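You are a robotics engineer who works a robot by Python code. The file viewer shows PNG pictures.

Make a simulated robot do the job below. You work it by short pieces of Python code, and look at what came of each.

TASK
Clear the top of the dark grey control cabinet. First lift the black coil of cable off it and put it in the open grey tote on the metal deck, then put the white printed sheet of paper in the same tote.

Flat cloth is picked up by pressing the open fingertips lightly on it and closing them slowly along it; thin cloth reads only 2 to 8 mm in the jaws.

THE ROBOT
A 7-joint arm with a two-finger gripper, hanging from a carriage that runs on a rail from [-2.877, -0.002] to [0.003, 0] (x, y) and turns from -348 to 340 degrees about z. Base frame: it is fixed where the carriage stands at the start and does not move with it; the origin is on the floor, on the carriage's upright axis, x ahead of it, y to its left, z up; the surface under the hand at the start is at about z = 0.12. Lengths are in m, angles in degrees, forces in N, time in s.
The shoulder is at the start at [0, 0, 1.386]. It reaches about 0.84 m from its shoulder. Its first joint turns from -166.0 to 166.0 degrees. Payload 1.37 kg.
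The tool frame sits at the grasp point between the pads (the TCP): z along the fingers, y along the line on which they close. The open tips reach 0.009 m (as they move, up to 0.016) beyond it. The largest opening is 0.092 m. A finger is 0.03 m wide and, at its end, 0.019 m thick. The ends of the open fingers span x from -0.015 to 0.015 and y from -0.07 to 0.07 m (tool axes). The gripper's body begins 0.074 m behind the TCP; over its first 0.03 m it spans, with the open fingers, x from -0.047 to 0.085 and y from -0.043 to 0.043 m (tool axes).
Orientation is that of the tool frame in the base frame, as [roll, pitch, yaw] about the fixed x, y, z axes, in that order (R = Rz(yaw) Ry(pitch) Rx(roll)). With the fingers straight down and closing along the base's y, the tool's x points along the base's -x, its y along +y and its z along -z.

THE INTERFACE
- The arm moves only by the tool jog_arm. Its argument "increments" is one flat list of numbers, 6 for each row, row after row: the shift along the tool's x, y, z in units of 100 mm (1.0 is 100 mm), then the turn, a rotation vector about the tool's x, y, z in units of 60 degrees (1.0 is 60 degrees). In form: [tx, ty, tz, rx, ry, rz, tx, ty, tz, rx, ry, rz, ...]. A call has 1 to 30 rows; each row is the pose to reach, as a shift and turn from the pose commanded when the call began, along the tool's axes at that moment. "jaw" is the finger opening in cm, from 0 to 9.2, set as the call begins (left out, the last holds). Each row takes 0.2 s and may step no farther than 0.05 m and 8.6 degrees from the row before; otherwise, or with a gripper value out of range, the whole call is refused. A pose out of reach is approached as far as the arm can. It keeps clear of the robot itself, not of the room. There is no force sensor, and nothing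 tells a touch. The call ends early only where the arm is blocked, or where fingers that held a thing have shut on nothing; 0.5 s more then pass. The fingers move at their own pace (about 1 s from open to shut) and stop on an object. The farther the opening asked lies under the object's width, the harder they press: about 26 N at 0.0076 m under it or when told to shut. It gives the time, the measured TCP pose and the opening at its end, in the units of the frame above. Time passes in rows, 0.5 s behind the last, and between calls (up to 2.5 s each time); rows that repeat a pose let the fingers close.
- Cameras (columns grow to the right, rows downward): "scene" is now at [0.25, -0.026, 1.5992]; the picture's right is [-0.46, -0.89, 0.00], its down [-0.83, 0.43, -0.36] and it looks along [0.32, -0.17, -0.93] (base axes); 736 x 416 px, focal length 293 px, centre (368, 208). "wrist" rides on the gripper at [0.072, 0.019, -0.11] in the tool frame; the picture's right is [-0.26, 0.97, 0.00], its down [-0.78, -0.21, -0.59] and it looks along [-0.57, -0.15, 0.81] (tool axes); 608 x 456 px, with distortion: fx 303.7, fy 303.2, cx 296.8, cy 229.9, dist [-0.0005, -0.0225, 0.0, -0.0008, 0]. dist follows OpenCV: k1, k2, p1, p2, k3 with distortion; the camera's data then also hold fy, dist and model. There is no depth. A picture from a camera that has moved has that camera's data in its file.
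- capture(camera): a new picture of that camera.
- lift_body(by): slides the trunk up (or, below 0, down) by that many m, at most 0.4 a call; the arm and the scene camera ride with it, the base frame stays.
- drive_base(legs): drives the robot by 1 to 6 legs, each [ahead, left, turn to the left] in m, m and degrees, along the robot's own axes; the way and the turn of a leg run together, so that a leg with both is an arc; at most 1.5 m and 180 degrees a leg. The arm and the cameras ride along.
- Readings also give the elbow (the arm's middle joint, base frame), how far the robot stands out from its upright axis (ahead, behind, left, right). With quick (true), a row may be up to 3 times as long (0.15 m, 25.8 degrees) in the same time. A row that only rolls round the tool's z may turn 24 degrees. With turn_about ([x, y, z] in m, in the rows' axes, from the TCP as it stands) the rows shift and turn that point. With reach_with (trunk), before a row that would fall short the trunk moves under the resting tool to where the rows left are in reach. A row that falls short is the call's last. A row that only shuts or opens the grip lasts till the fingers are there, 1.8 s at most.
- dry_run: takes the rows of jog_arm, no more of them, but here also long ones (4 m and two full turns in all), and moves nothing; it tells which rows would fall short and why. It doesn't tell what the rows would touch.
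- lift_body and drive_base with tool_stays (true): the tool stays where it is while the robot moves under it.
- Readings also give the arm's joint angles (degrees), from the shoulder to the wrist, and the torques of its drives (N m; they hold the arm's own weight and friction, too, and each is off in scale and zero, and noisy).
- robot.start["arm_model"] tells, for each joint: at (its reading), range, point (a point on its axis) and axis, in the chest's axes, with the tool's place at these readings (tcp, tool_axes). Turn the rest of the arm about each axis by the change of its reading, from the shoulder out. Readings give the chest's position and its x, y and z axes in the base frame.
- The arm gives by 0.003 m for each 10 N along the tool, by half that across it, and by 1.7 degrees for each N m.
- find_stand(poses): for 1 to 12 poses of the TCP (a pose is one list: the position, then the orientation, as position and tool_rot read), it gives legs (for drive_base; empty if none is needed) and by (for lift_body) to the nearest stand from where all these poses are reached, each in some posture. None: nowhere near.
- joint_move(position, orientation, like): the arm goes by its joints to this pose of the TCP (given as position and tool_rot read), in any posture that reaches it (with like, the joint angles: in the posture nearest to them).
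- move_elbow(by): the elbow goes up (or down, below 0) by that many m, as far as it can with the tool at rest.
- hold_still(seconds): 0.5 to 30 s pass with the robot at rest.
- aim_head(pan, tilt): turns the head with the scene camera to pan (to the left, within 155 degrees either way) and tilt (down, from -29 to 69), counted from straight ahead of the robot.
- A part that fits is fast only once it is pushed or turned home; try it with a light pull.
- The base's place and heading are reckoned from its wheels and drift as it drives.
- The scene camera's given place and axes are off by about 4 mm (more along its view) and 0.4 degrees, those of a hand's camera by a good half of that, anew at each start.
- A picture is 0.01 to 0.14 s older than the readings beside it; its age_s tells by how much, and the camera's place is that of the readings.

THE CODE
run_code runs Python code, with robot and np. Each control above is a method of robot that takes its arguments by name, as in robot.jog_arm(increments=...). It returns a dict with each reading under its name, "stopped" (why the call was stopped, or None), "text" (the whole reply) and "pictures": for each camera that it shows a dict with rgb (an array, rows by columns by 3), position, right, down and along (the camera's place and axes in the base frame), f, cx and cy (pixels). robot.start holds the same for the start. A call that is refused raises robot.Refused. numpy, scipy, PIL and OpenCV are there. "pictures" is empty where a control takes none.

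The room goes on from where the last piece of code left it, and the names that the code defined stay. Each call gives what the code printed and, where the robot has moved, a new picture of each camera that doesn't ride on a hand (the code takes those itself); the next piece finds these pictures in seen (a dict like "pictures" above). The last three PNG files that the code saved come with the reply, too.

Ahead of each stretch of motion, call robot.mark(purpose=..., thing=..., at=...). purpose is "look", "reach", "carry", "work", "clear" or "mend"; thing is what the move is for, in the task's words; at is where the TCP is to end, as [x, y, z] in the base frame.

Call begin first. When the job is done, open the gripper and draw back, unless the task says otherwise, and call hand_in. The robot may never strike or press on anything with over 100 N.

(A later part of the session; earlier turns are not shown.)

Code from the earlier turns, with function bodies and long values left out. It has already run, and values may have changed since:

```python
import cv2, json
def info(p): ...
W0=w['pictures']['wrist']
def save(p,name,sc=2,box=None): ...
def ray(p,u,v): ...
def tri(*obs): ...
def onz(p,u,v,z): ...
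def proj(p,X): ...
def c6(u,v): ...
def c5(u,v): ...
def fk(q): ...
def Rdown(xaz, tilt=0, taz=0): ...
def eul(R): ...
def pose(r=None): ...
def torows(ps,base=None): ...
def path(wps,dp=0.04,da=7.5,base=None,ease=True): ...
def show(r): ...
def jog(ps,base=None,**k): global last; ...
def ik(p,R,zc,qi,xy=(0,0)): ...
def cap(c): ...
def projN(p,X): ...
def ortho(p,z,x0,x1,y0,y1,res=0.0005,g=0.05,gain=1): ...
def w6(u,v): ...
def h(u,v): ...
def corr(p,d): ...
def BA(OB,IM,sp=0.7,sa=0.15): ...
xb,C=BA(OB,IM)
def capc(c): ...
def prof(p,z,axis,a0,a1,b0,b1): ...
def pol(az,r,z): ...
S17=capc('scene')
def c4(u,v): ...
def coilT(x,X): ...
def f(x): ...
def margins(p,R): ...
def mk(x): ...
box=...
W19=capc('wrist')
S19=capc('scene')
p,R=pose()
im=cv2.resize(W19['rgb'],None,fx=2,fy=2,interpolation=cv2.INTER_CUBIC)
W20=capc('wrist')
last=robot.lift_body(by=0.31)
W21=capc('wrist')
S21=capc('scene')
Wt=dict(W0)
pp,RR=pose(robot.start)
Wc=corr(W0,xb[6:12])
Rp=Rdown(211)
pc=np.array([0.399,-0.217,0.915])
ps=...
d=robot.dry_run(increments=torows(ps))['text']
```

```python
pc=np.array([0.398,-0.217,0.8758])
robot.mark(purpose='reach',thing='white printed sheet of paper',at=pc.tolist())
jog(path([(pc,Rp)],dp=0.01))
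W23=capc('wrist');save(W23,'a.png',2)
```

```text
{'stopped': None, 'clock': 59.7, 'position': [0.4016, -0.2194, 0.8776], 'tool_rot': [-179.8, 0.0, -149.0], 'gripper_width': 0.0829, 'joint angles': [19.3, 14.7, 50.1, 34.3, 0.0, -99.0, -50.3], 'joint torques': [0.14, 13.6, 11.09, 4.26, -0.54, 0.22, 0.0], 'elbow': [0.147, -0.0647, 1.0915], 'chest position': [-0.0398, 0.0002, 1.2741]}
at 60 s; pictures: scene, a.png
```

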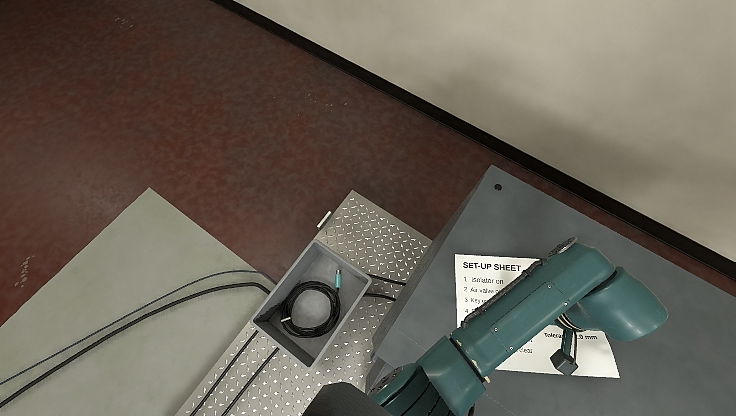

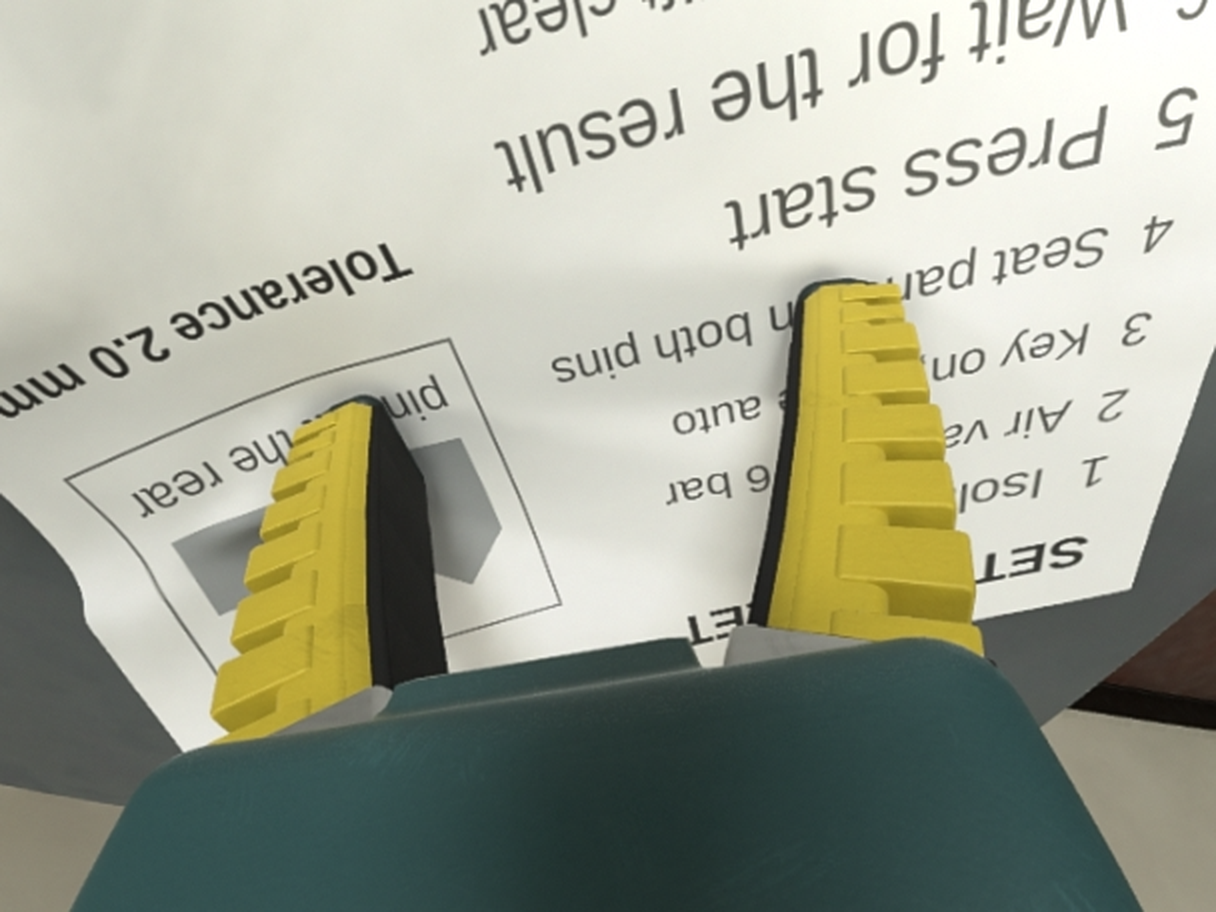

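```python
ims=[]
for jw,dz in[(7.0,-.0022),(5.6,-.0012),(4.2,0),(2.8,.0005),(1.5,.0012),(0,.0012)]:
    last=robot.jog_arm(increments=[0,0,dz/0.1,0,0,0],jaw=jw);print(last['stopped'],last['position'],last['gripper_width'],last['joint torques'])
    ims.append(capc('wrist')['rgb'])
    if last['stopped']: break
save(np.vstack([np.hstack(ims[:3]),np.hstack(ims[3:])]),'a.png',0.85)
S24=capc('scene');save(S24,'b.png',4,(400,180,700,416))
```

```text
None [0.4023, -0.2195, 0.8815] 0.0701 [0.08, 12.37, 11.19, 4.36, -0.78, 0.02, -0.01]
None [0.4019, -0.219, 0.8814] 0.0553 [0.27, 12.69, 11.21, 4.41, -0.73, -0.09, 0.01]
None [0.4018, -0.2191, 0.8815] 0.042 [0.59, 13.93, 11.26, 4.34, -0.72, 0.1, -0.01]
None [0.4019, -0.219, 0.8809] 0.0276 [0.05, 13.2, 11.81, 4.8, -0.71, 0.06, 0.03]
None [0.4017, -0.2179, 0.8799] 0.0147 [-0.62, 13.3, 11.2, 4.44, -0.6, 0.13, 0.04]
None [0.4027, -0.2176, 0.8792] 0.0068 [0.55, 13.82, 11.31, 4.28, -0.67, 0.12, -0.02]
at 65 s; pictures: scene, a.png, b.png
```

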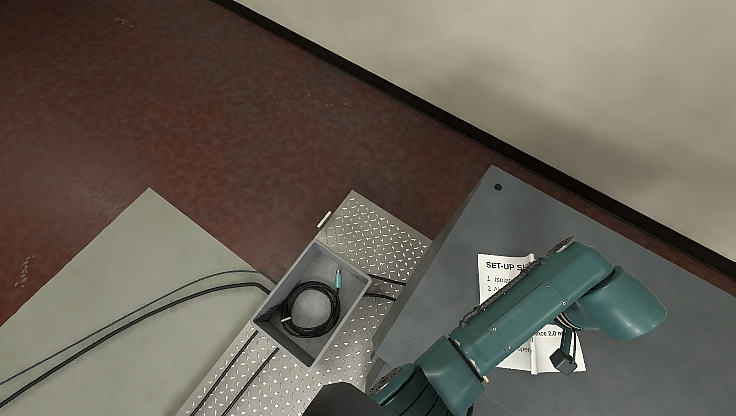

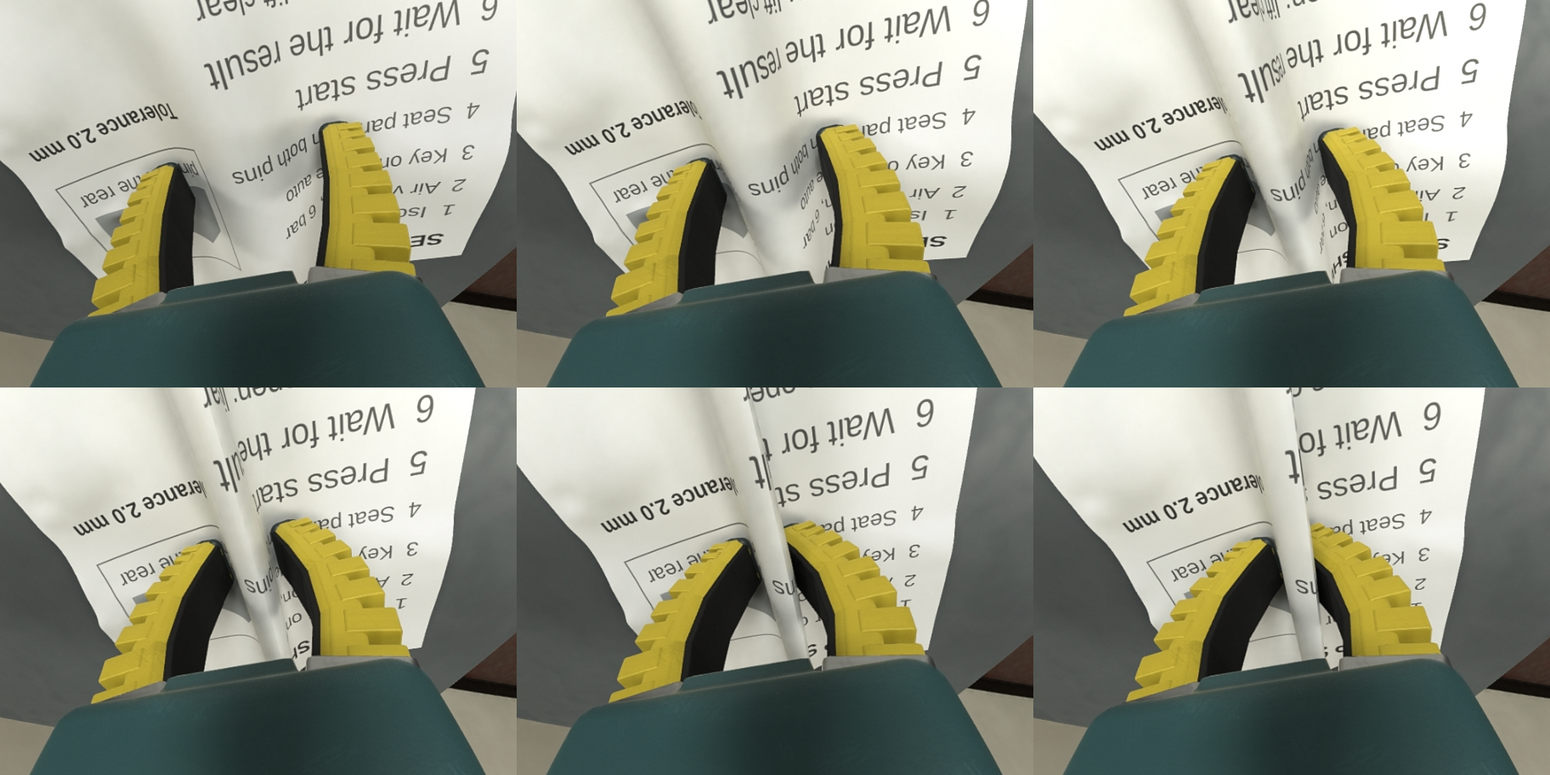

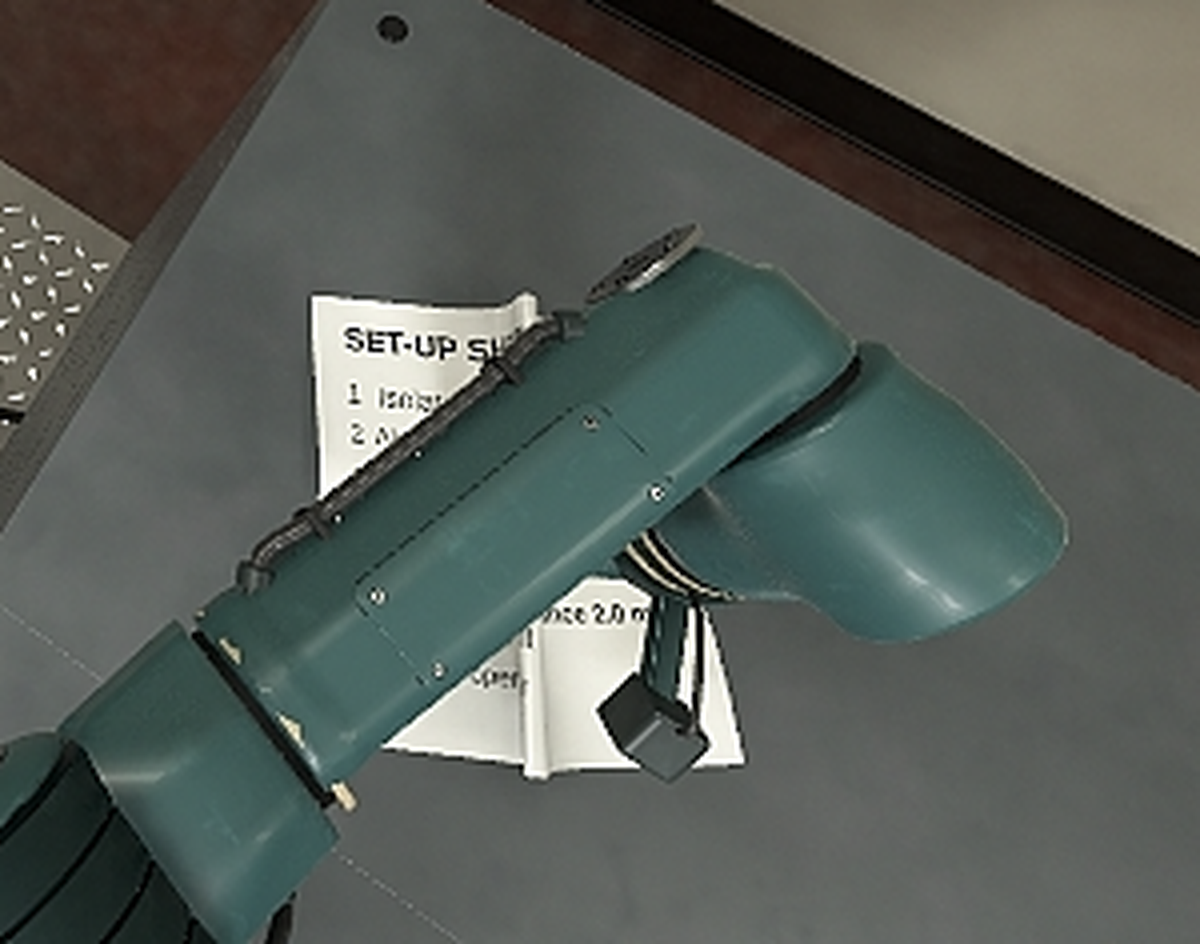

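```python
ps=path([([0.404,-0.215,0.94],Rdown(211,1,-20)),([0.43,-0.17,1.01],Rdown(216,5,-15))],dp=0.022)
d=robot.dry_run(increments=torows(ps))['text'];print(len(ps),d)
if 'every row' in d:
    robot.mark(purpose='carry',thing='white printed sheet of paper',at=[0.43,-0.17,1.01])
    jog(ps)
    W25=capc('wrist');S25=capc('scene');save(W25,'a.png',2);save(S25,'b.png',3,(400,130,736,416))
```

```text
8 every row is in reach
{'stopped': None, 'clock': 67.0, 'position': [0.4299, -0.1691, 1.0074], 'tool_rot': [-176.4, 2.7, -143.8], 'gripper_width': 0.0068, 'joint angles': [12.6, 16.4, 61.3, 39.8, -0.4, -113.0, -48.9], 'joint torques': [-0.03, 15.16, 13.0, 5.53, -0.69, 0.17, 0.01], 'elbow': [0.1586, -0.043, 1.126], 'chest position': [-0.04, 0.0004, 1.2739]}
at 67 s; pictures: scene, a.png, b.png
```

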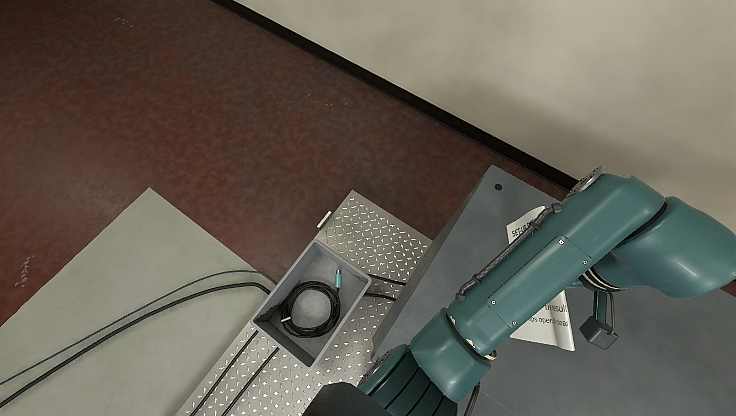

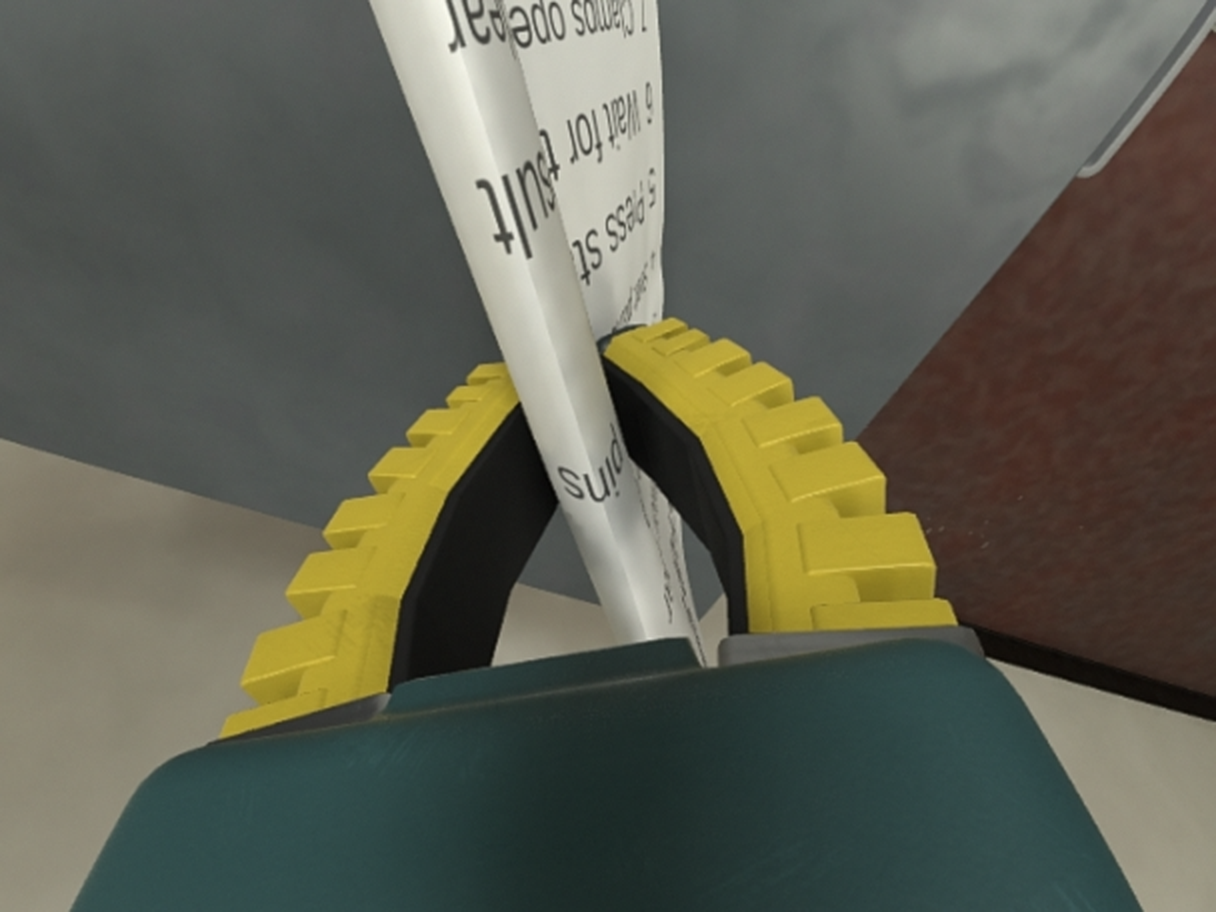

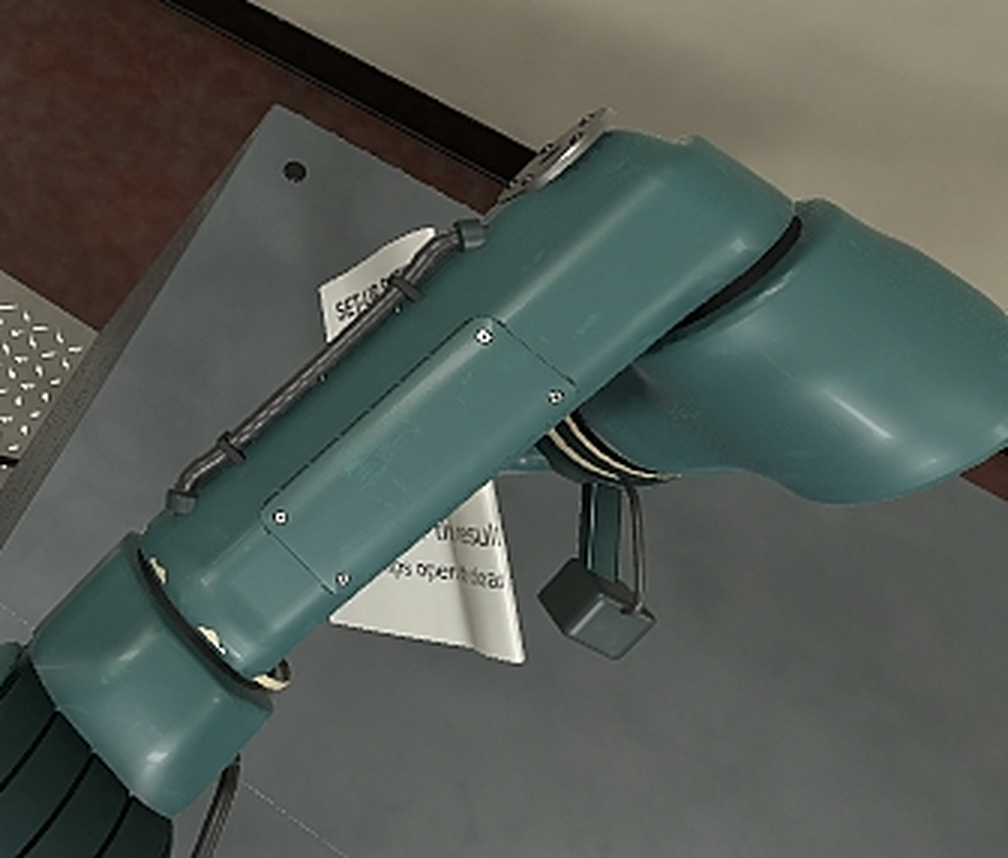

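```python
Rq=Rdown(270,3,30)
ps=path([([0.46,-0.02,1.012],Rdown(226,6,0)),([0.42,0.16,1.0],Rdown(240,6,20)),([0.31,0.265,0.87],Rdown(256,4,30)),([0.19,0.27,0.68],Rdown(267,3,30)),([0.14,0.258,0.535],Rq)],dp=0.038)
d=robot.dry_run(increments=torows(ps))['text'];print(len(ps),d)
if 'every row' in d:
    robot.mark(purpose='carry',thing='white printed sheet of paper',at=[0.14,0.258,0.535])
    jog(ps);print(last['trunk travel left (down, up)'])
    W26=capc('wrist');S26=capc('scene')
    im=cv2.resize(W26['rgb'],None,fx=2,fy=2,interpolation=cv2.INTER_CUBIC);box(im,.305,-.043,.337,.119,.397,W26);save(im,'a.png',1)
    save(S26,'b.png',6,(220,220,420,400))
```

```text
26 every row is in reach
{'stopped': None, 'clock': 72.8, 'position': [0.1456, 0.2565, 0.5343], 'tool_rot': [-177.3, 1.5, -90.1], 'gripper_width': 0.0068, 'joint angles': [-66.4, 15.7, 7.4, 17.4, -3.2, -38.2, -21.0], 'joint torques': [0.5, 9.35, 8.0, 2.73, -0.46, -0.09, -0.05], 'elbow': [0.014, 0.1228, 0.9945], 'chest position': [-0.0402, 0.0004, 1.278]}
[-0.314, 0.346]
at 73 s; pictures: scene, a.png, b.png
```

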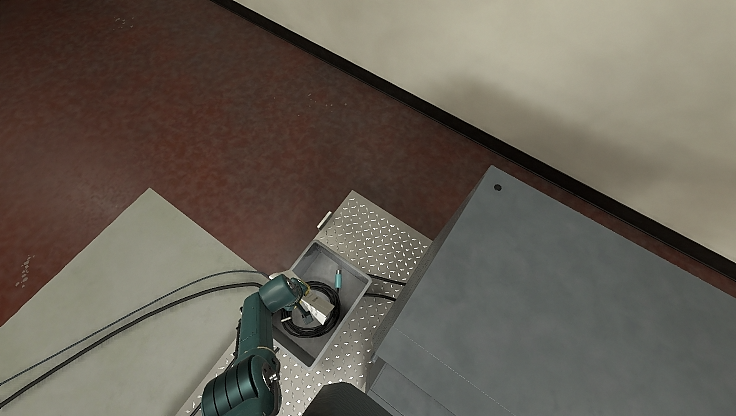

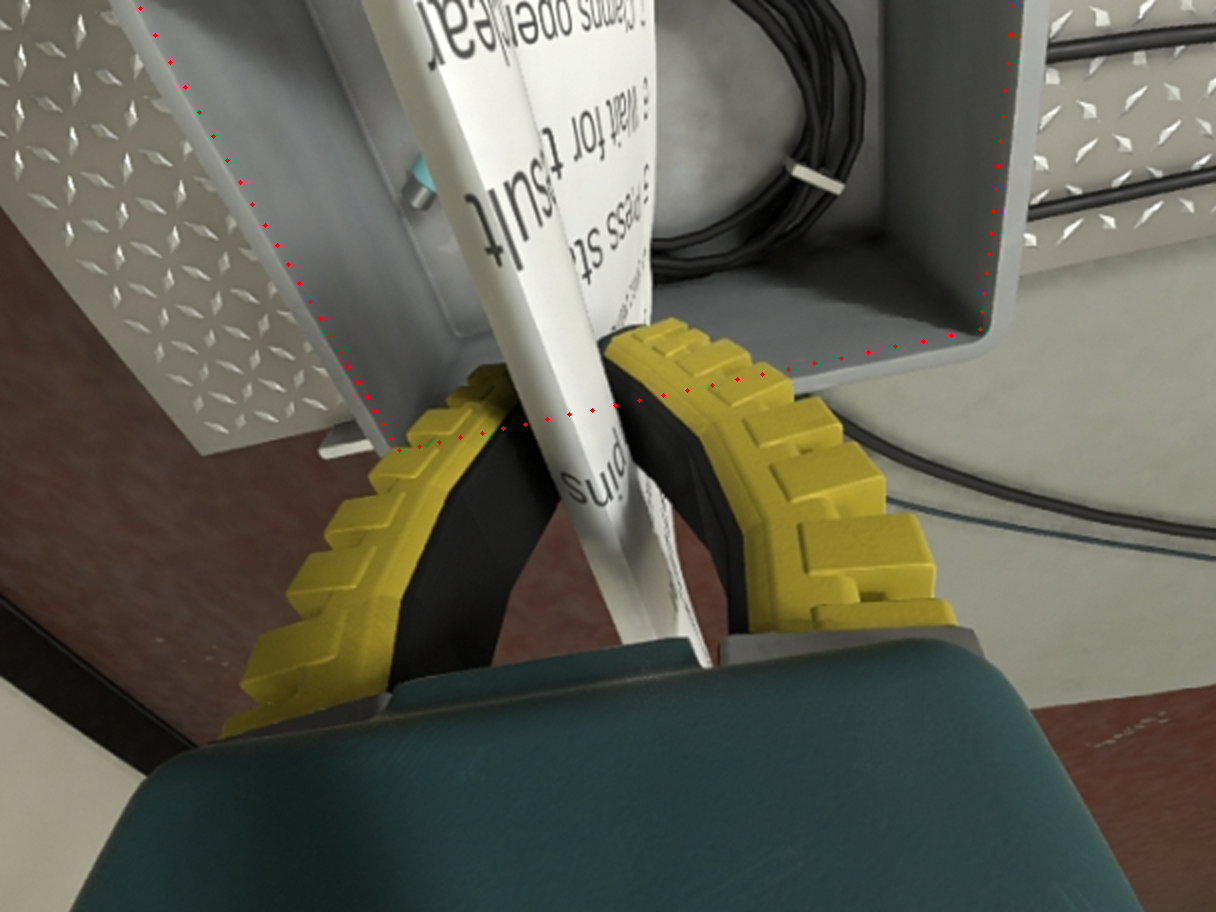

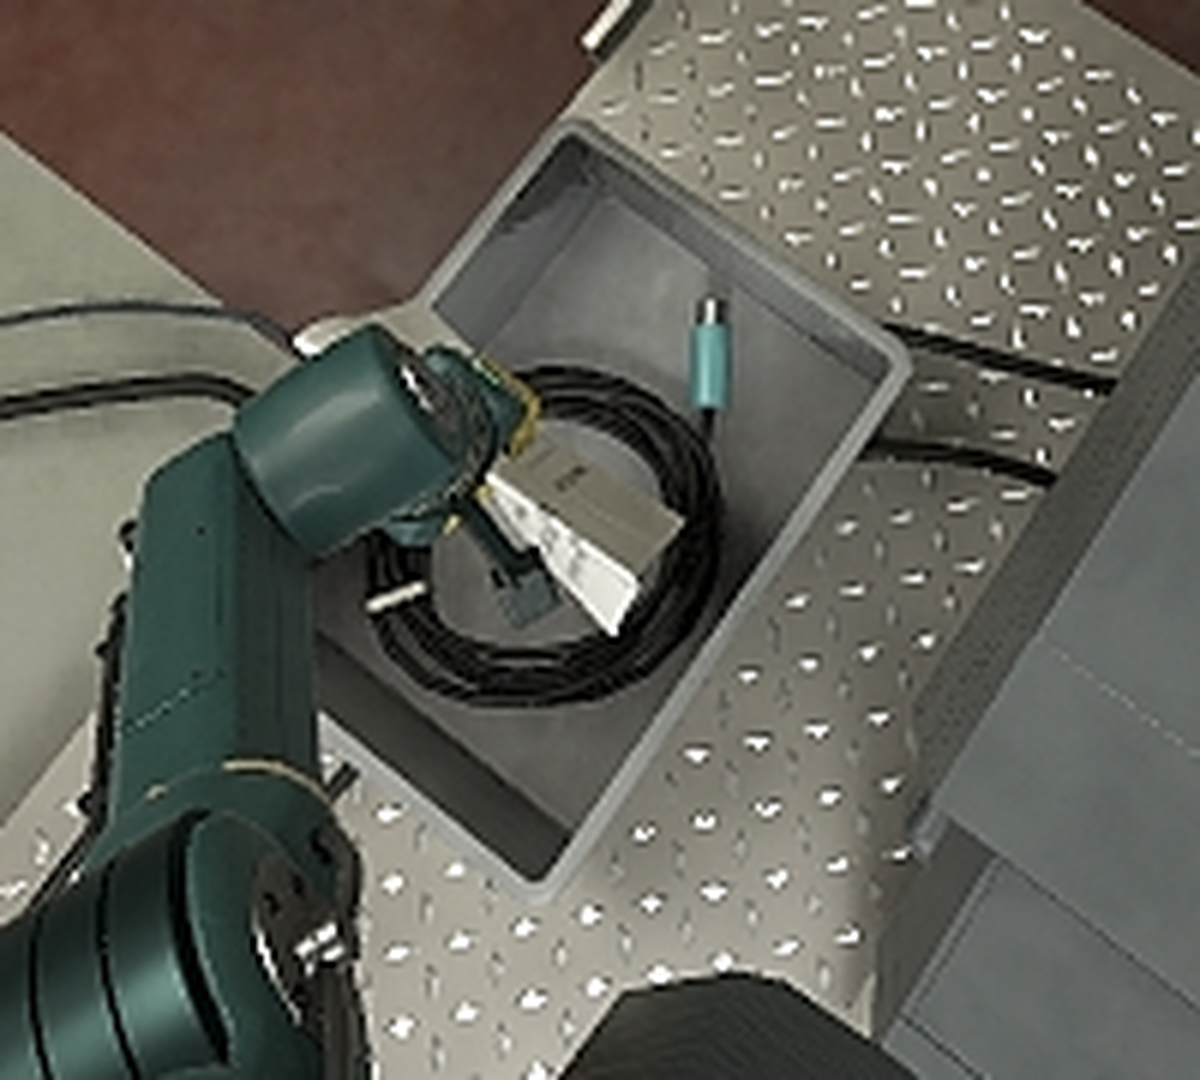

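```python
def c6b(u,v): return (220+u/6-.42,220+v/6-.42)
print(onz(S26,*c6b(615,632),.535),onz(S26,*c6b(295,342),.54),onz(S26,*c6b(683,522),.415),onz(S26,*c6b(420,305),.42))
robot.mark(purpose='carry',thing='white printed sheet of paper',at=[0.145,0.257,0.235])
last=robot.lift_body(by=-0.30);show(last)
W27=capc('wrist');S27=capc('scene');save(W27,'a.png',2);save(S27,'b.png',5,(190,190,430,416))
```

```text
[0.1173 0.143  0.535 ] [0.1334 0.3719 0.54  ] [0.1761 0.1621 0.415 ] [0.1846 0.3681 0.42  ]
{'stopped': None, 'clock': 77.3, 'position': [0.1458, 0.2591, 0.2354], 'tool_rot': [-177.3, 1.5, -90.1], 'gripper_width': 0.0068, 'joint angles': [-66.5, 16.1, 5.2, 20.2, -3.1, -39.0, -21.0], 'joint torques': [0.35, 9.85, 7.43, 2.34, -0.59, 0.09, -0.04], 'elbow': [0.0145, 0.1208, 0.6968], 'chest position': [-0.0401, 0.0003, 0.9786]}
at 77 s; pictures: scene, a.png, b.png
```

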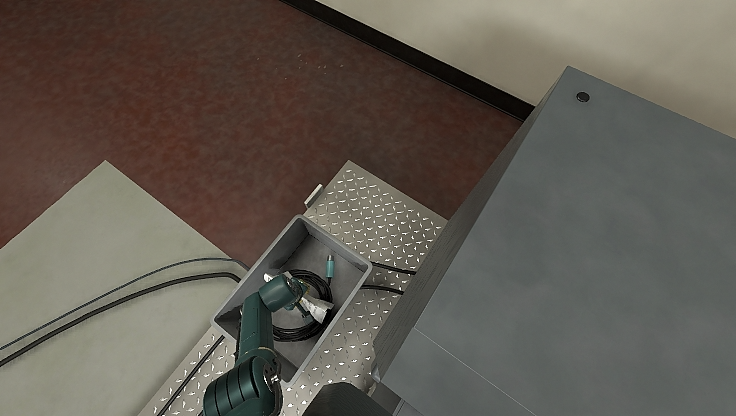

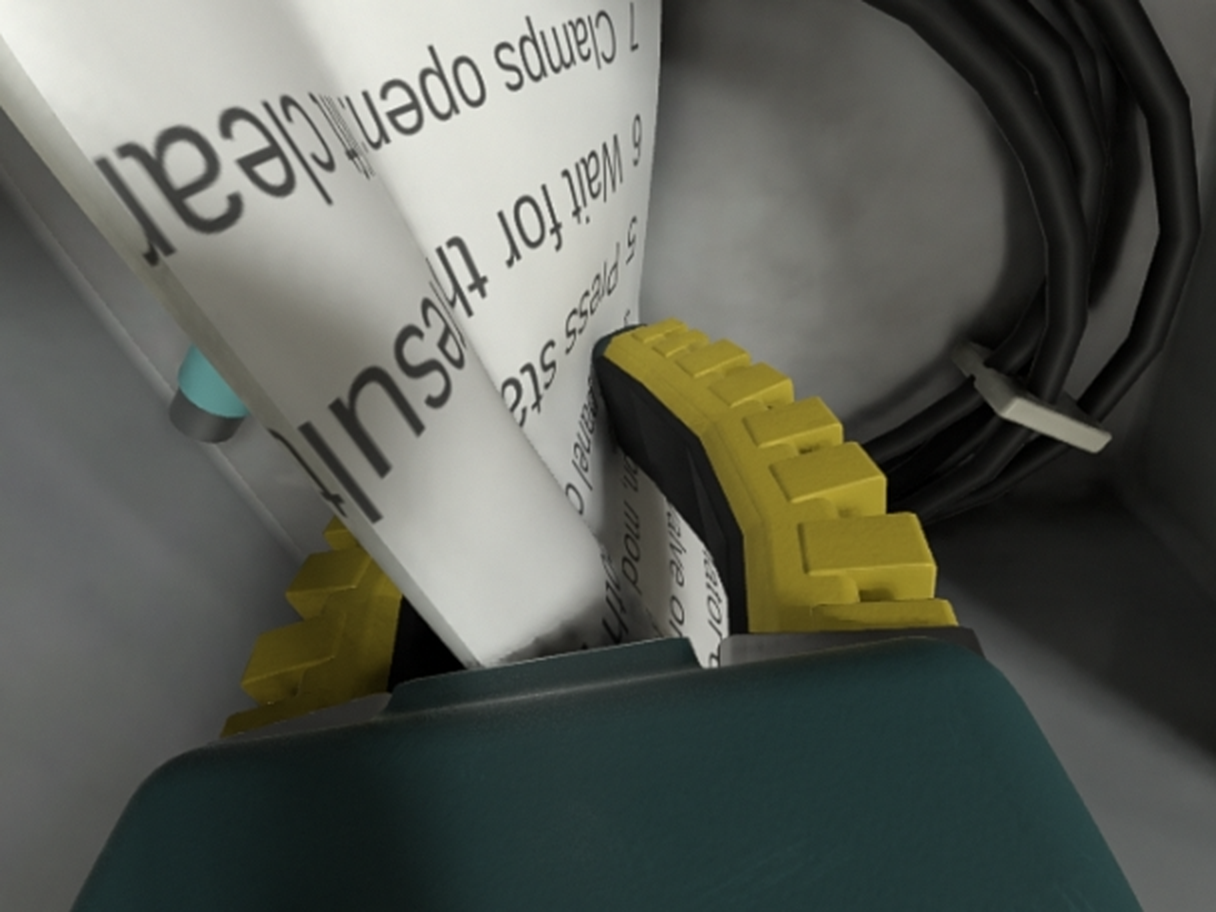

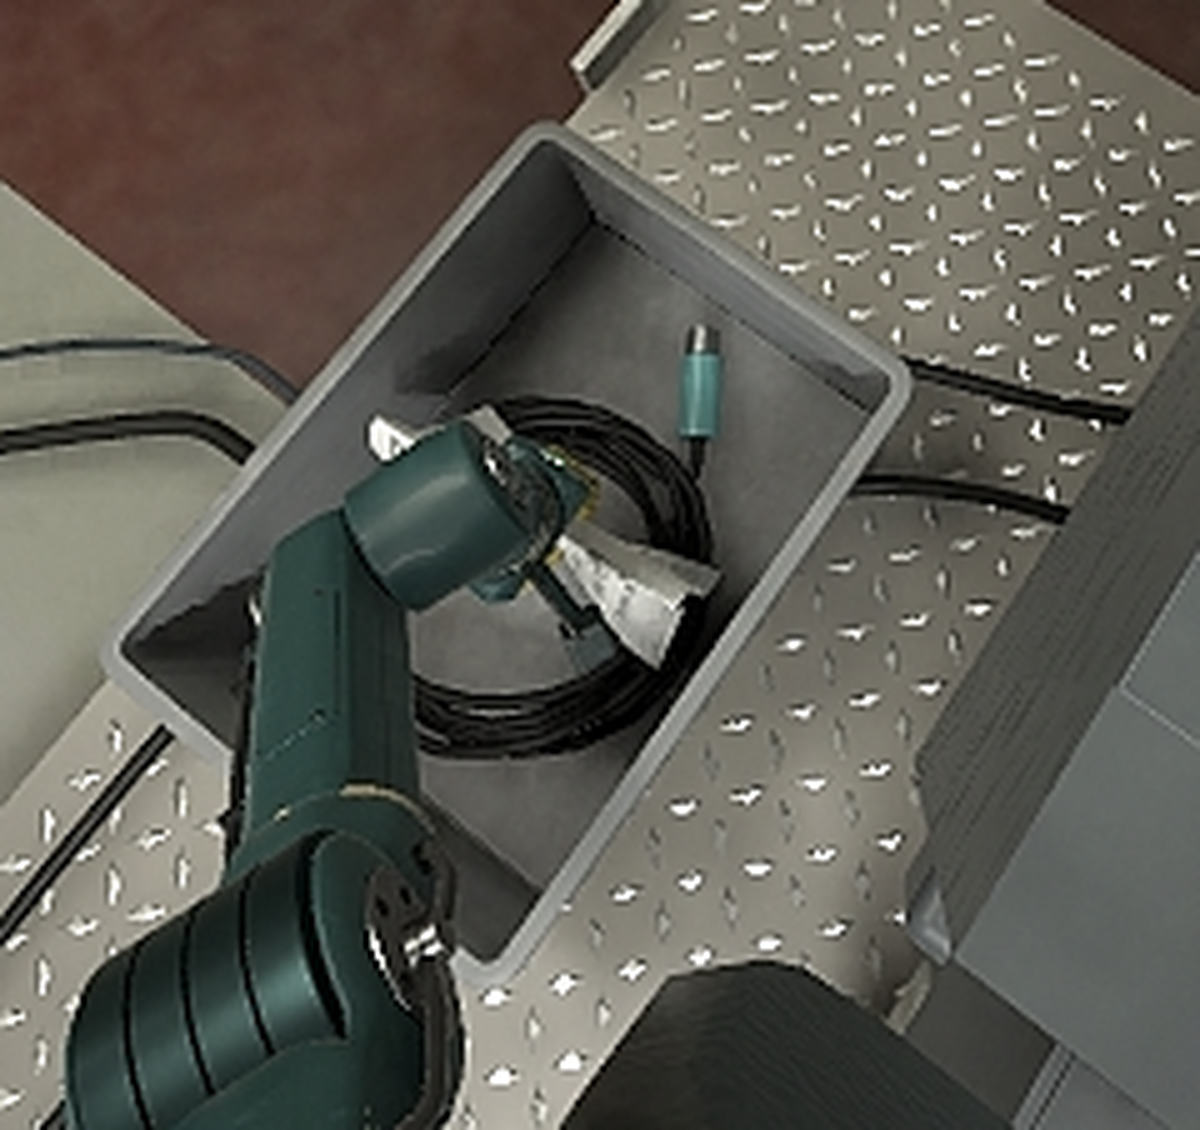

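```python
robot.mark(purpose='clear',thing='white printed sheet of paper',at=[0.146,0.259,0.235])
last=robot.jog_arm(increments=[0]*6,jaw=9.2);show(last)
W28=capc('wrist');S28=capc('scene');save(W28,'a.png',2);save(S28,'b.png',5,(190,190,430,416))
```

```text
{'stopped': None, 'clock': 78.7, 'position': [0.146, 0.2579, 0.2327], 'tool_rot': [-177.3, 1.5, -90.1], 'gripper_width': 0.092, 'joint angles': [-66.4, 16.7, 4.5, 19.8, -3.1, -38.7, -21.0], 'joint torques': [0.13, 9.63, 7.16, 2.6, -0.51, -0.01, -0.01], 'elbow': [0.0136, 0.1211, 0.6967], 'chest position': [-0.04, 0.0005, 0.9785]}
at 79 s; pictures: scene, a.png, b.png
```

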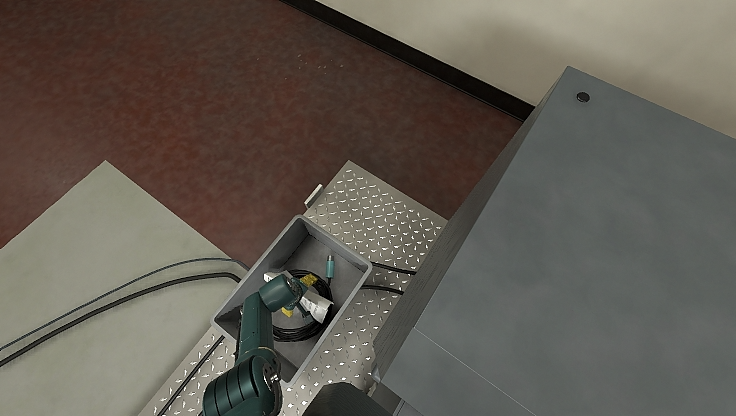

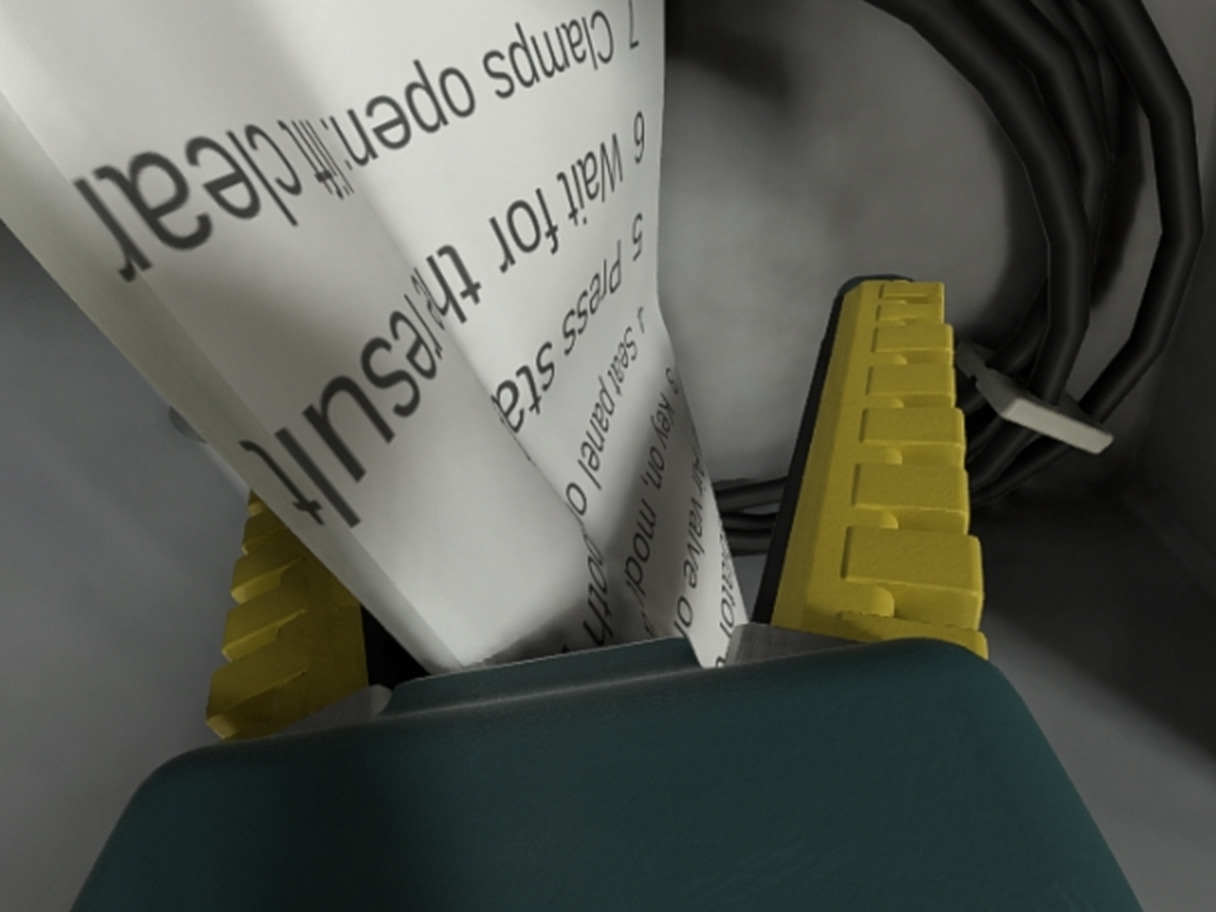

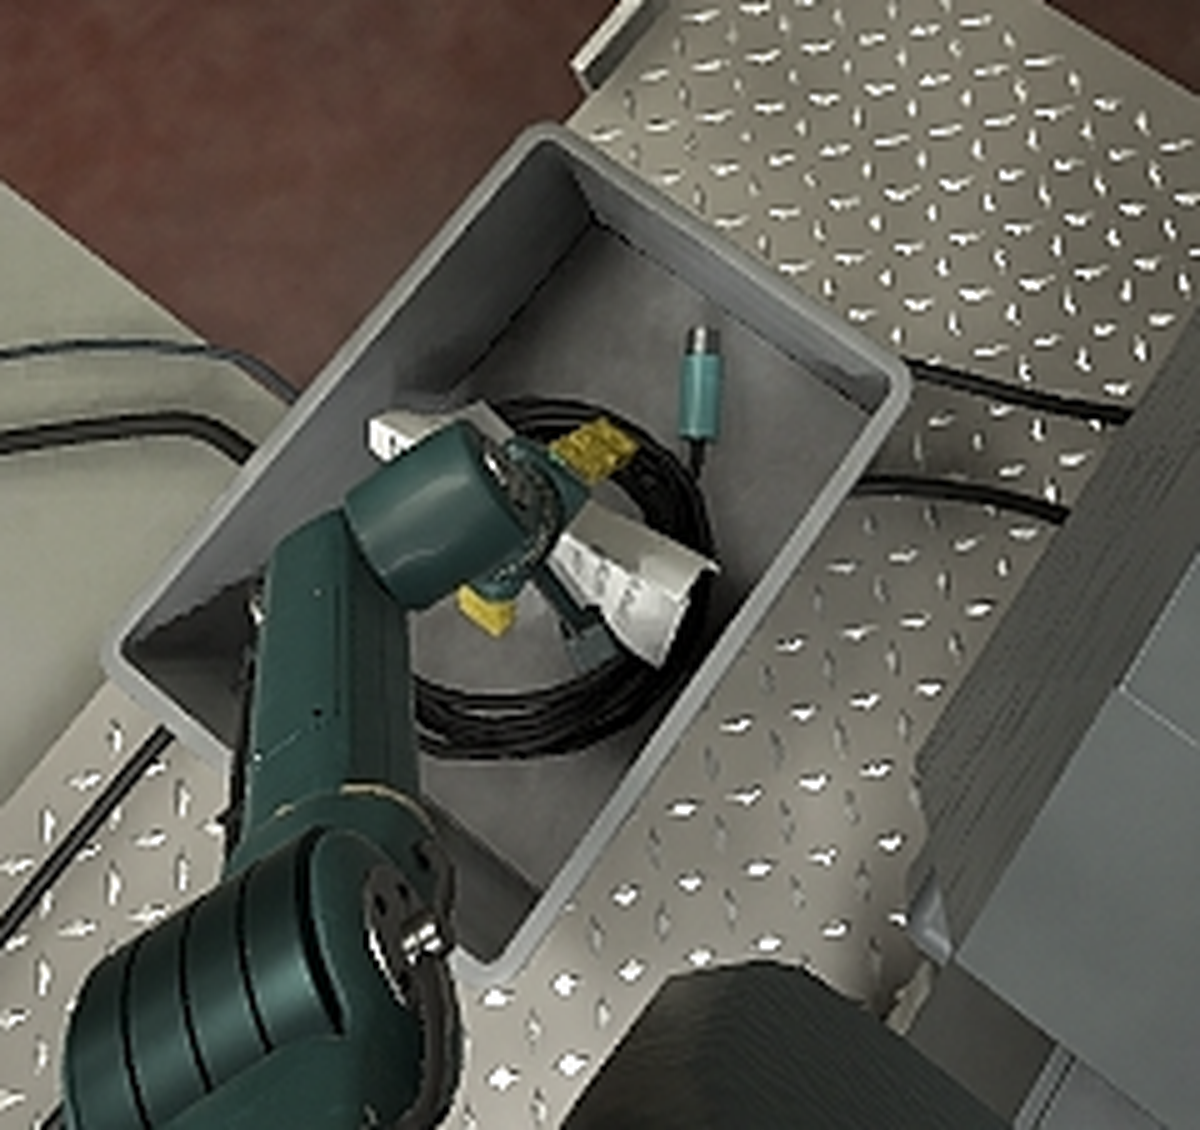

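```python
W29=capc('wrist');print(np.abs(W29['rgb'].astype(int)-W28['rgb']).mean())
Rv=Rdown(270,1.5,90)
ps=path([([0.10,0.258,0.237],Rv),([0.055,0.258,0.25],Rv),([0.052,0.258,0.30],Rv),([0.065,0.258,0.36],Rv)],dp=0.018)
d=robot.dry_run(increments=torows(ps))['text'];print(len(ps),d)
q=np.array(last['joint angles'])
for p,R in ps: q,e=ik(p,R,.9785,q,(-.04,0))
print(q,e,fk(q)[2][2:4]+[-.04,0,.9785])
if 'every row' in d:
    robot.mark(purpose='clear',thing='white printed sheet of paper',at=[0.065,0.258,0.36])
    jog(ps)
    W30=capc('wrist');S30=capc('scene');save(np.hstack([W29['rgb'],W30['rgb']]),'a.png',1.4);save(S30,'b.png',5,(190,190,430,416))
```

```text
8.243891149199754
13 every row is in reach
[-80.2 -28.6  42.5  59.7   0.3 -72.2  -9.9] 0.0 [[-0.0527 -0.0735  0.8417]
 [-0.0405 -0.0031  0.6987]]
{'stopped': None, 'clock': 81.6, 'position': [0.0654, 0.2572, 0.36], 'tool_rot': [-179.8, 1.3, -90.0], 'gripper_width': 0.092, 'joint angles': [-80.0, -29.2, 43.8, 58.8, 0.1, -72.1, -9.9], 'joint torques': [0.25, 5.21, 9.14, 4.65, -0.85, -0.05, -0.03], 'elbow': [-0.0411, -0.002, 0.7], 'chest position': [-0.0401, 0.0004, 0.9785]}
at 82 s; pictures: scene, a.png, b.png
```

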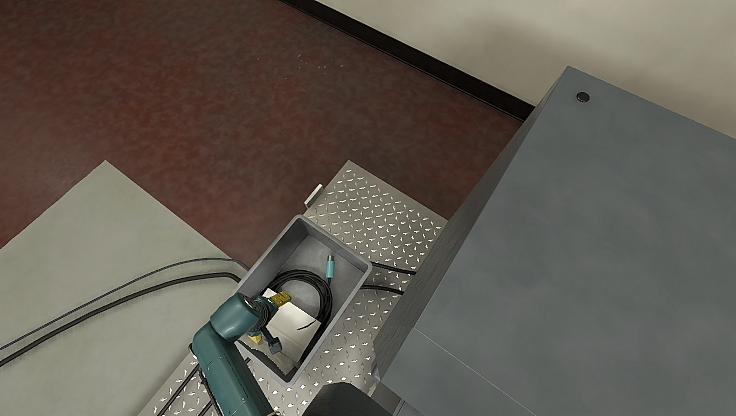

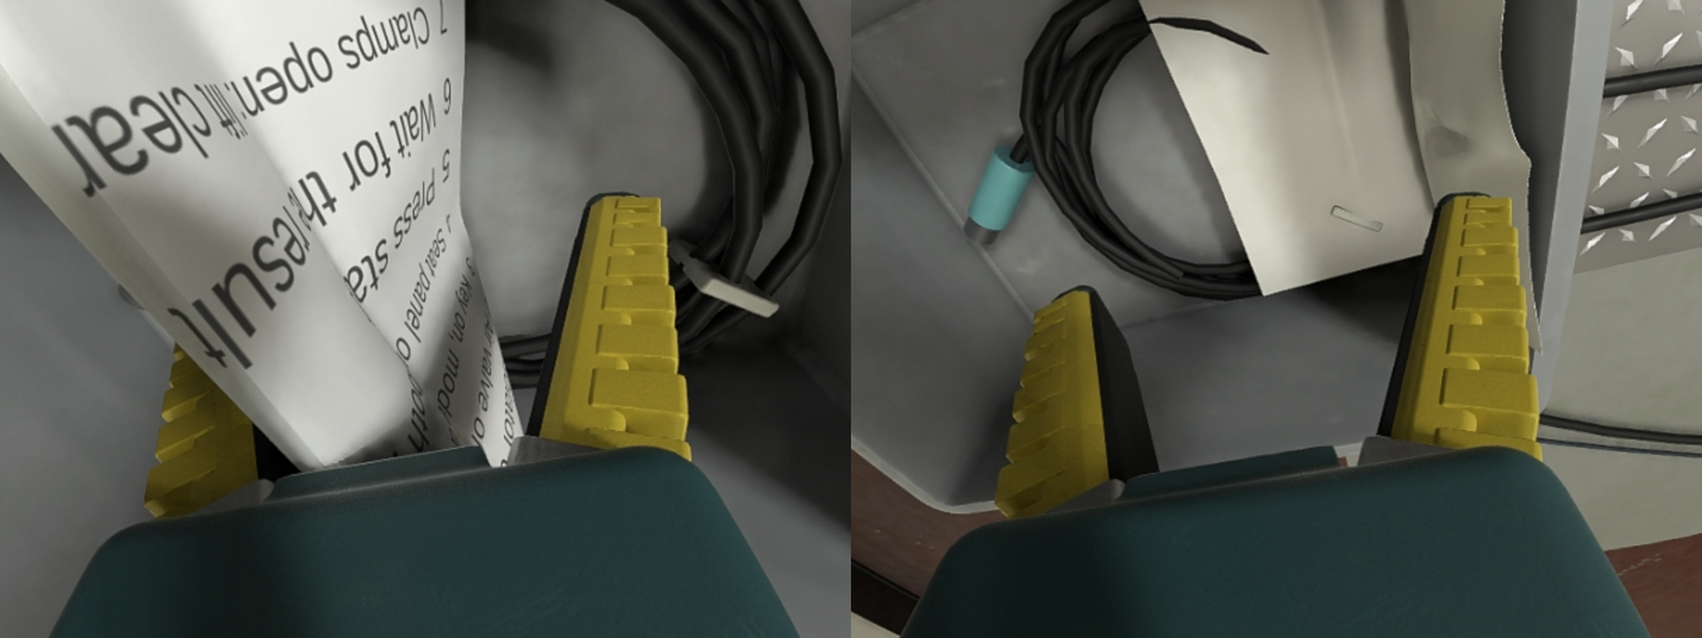

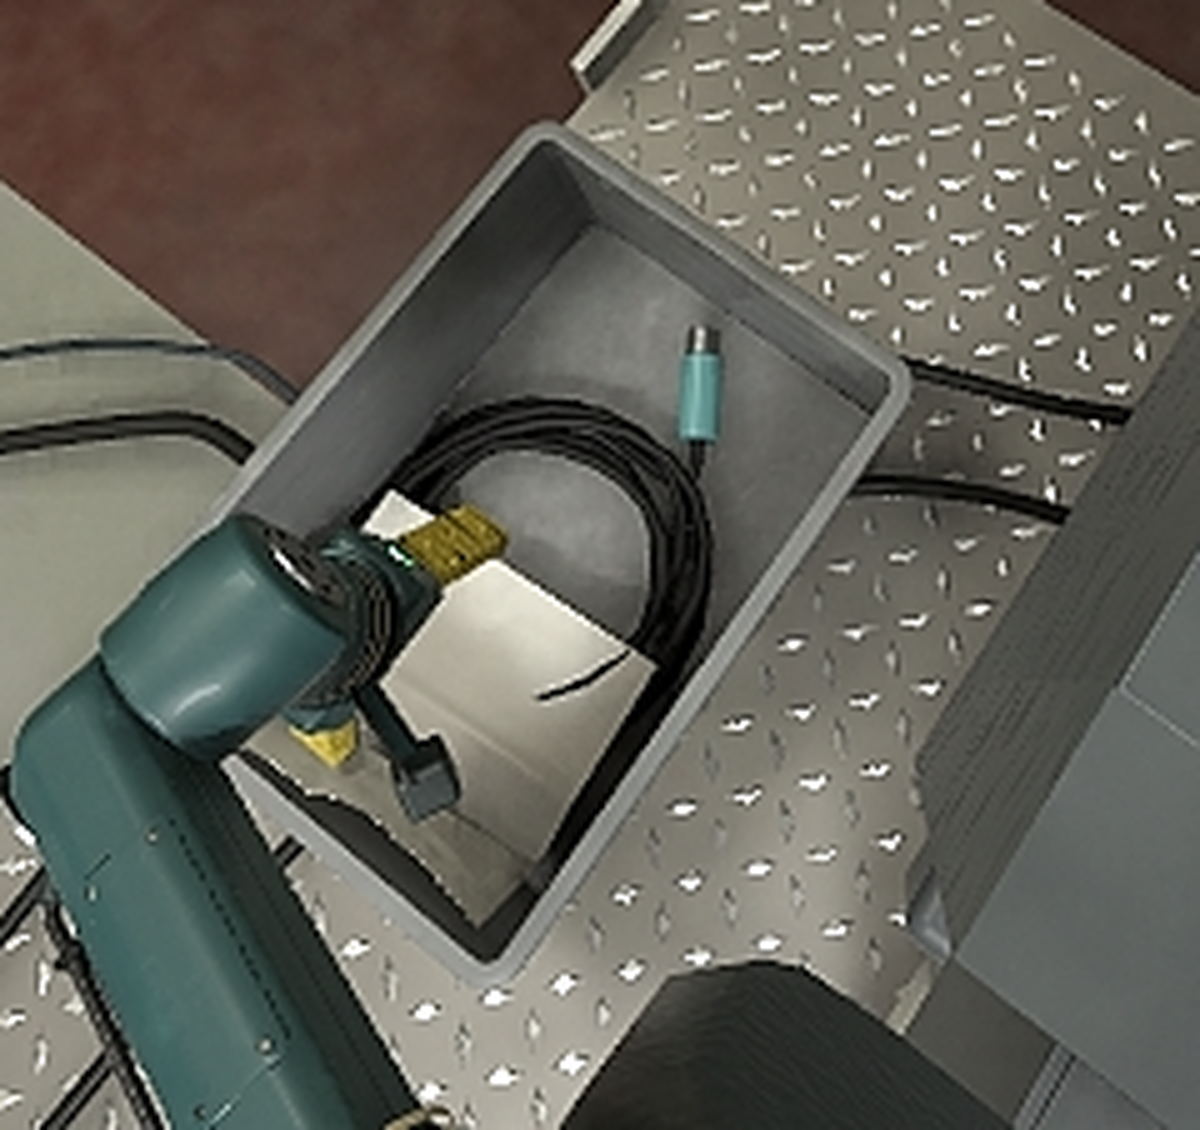

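```python
W31=capc('wrist')
robot.mark(purpose='clear',thing='white printed sheet of paper',at=[0.065,0.257,0.58])
last=robot.lift_body(by=0.22);show(last)
W32=capc('wrist');S32=capc('scene');save(W31,'a.png',2);save(W32,'b.png',2)
im=cv2.resize(S32['rgb'],None,fx=6,fy=6,interpolation=cv2.INTER_CUBIC);box(im,.305,-.043,.337,.119,.397,S32,6);save(im,'c.png',1,(1200,1300,2500,2496))
```

```text
{'stopped': None, 'clock': 84.9, 'position': [0.0665, 0.2572, 0.5791], 'tool_rot': [-179.8, 1.3, -90.0], 'gripper_width': 0.092, 'joint angles': [-80.1, -29.5, 44.6, 58.2, 0.0, -72.0, -9.8], 'joint torques': [0.04, 4.05, 9.51, 5.06, -0.79, -0.1, -0.01], 'elbow': [-0.0381, -0.0026, 0.9194], 'chest position': [-0.0407, -0.0, 1.1966]}
at 85 s; pictures: scene, a.png, b.png, c.png
```

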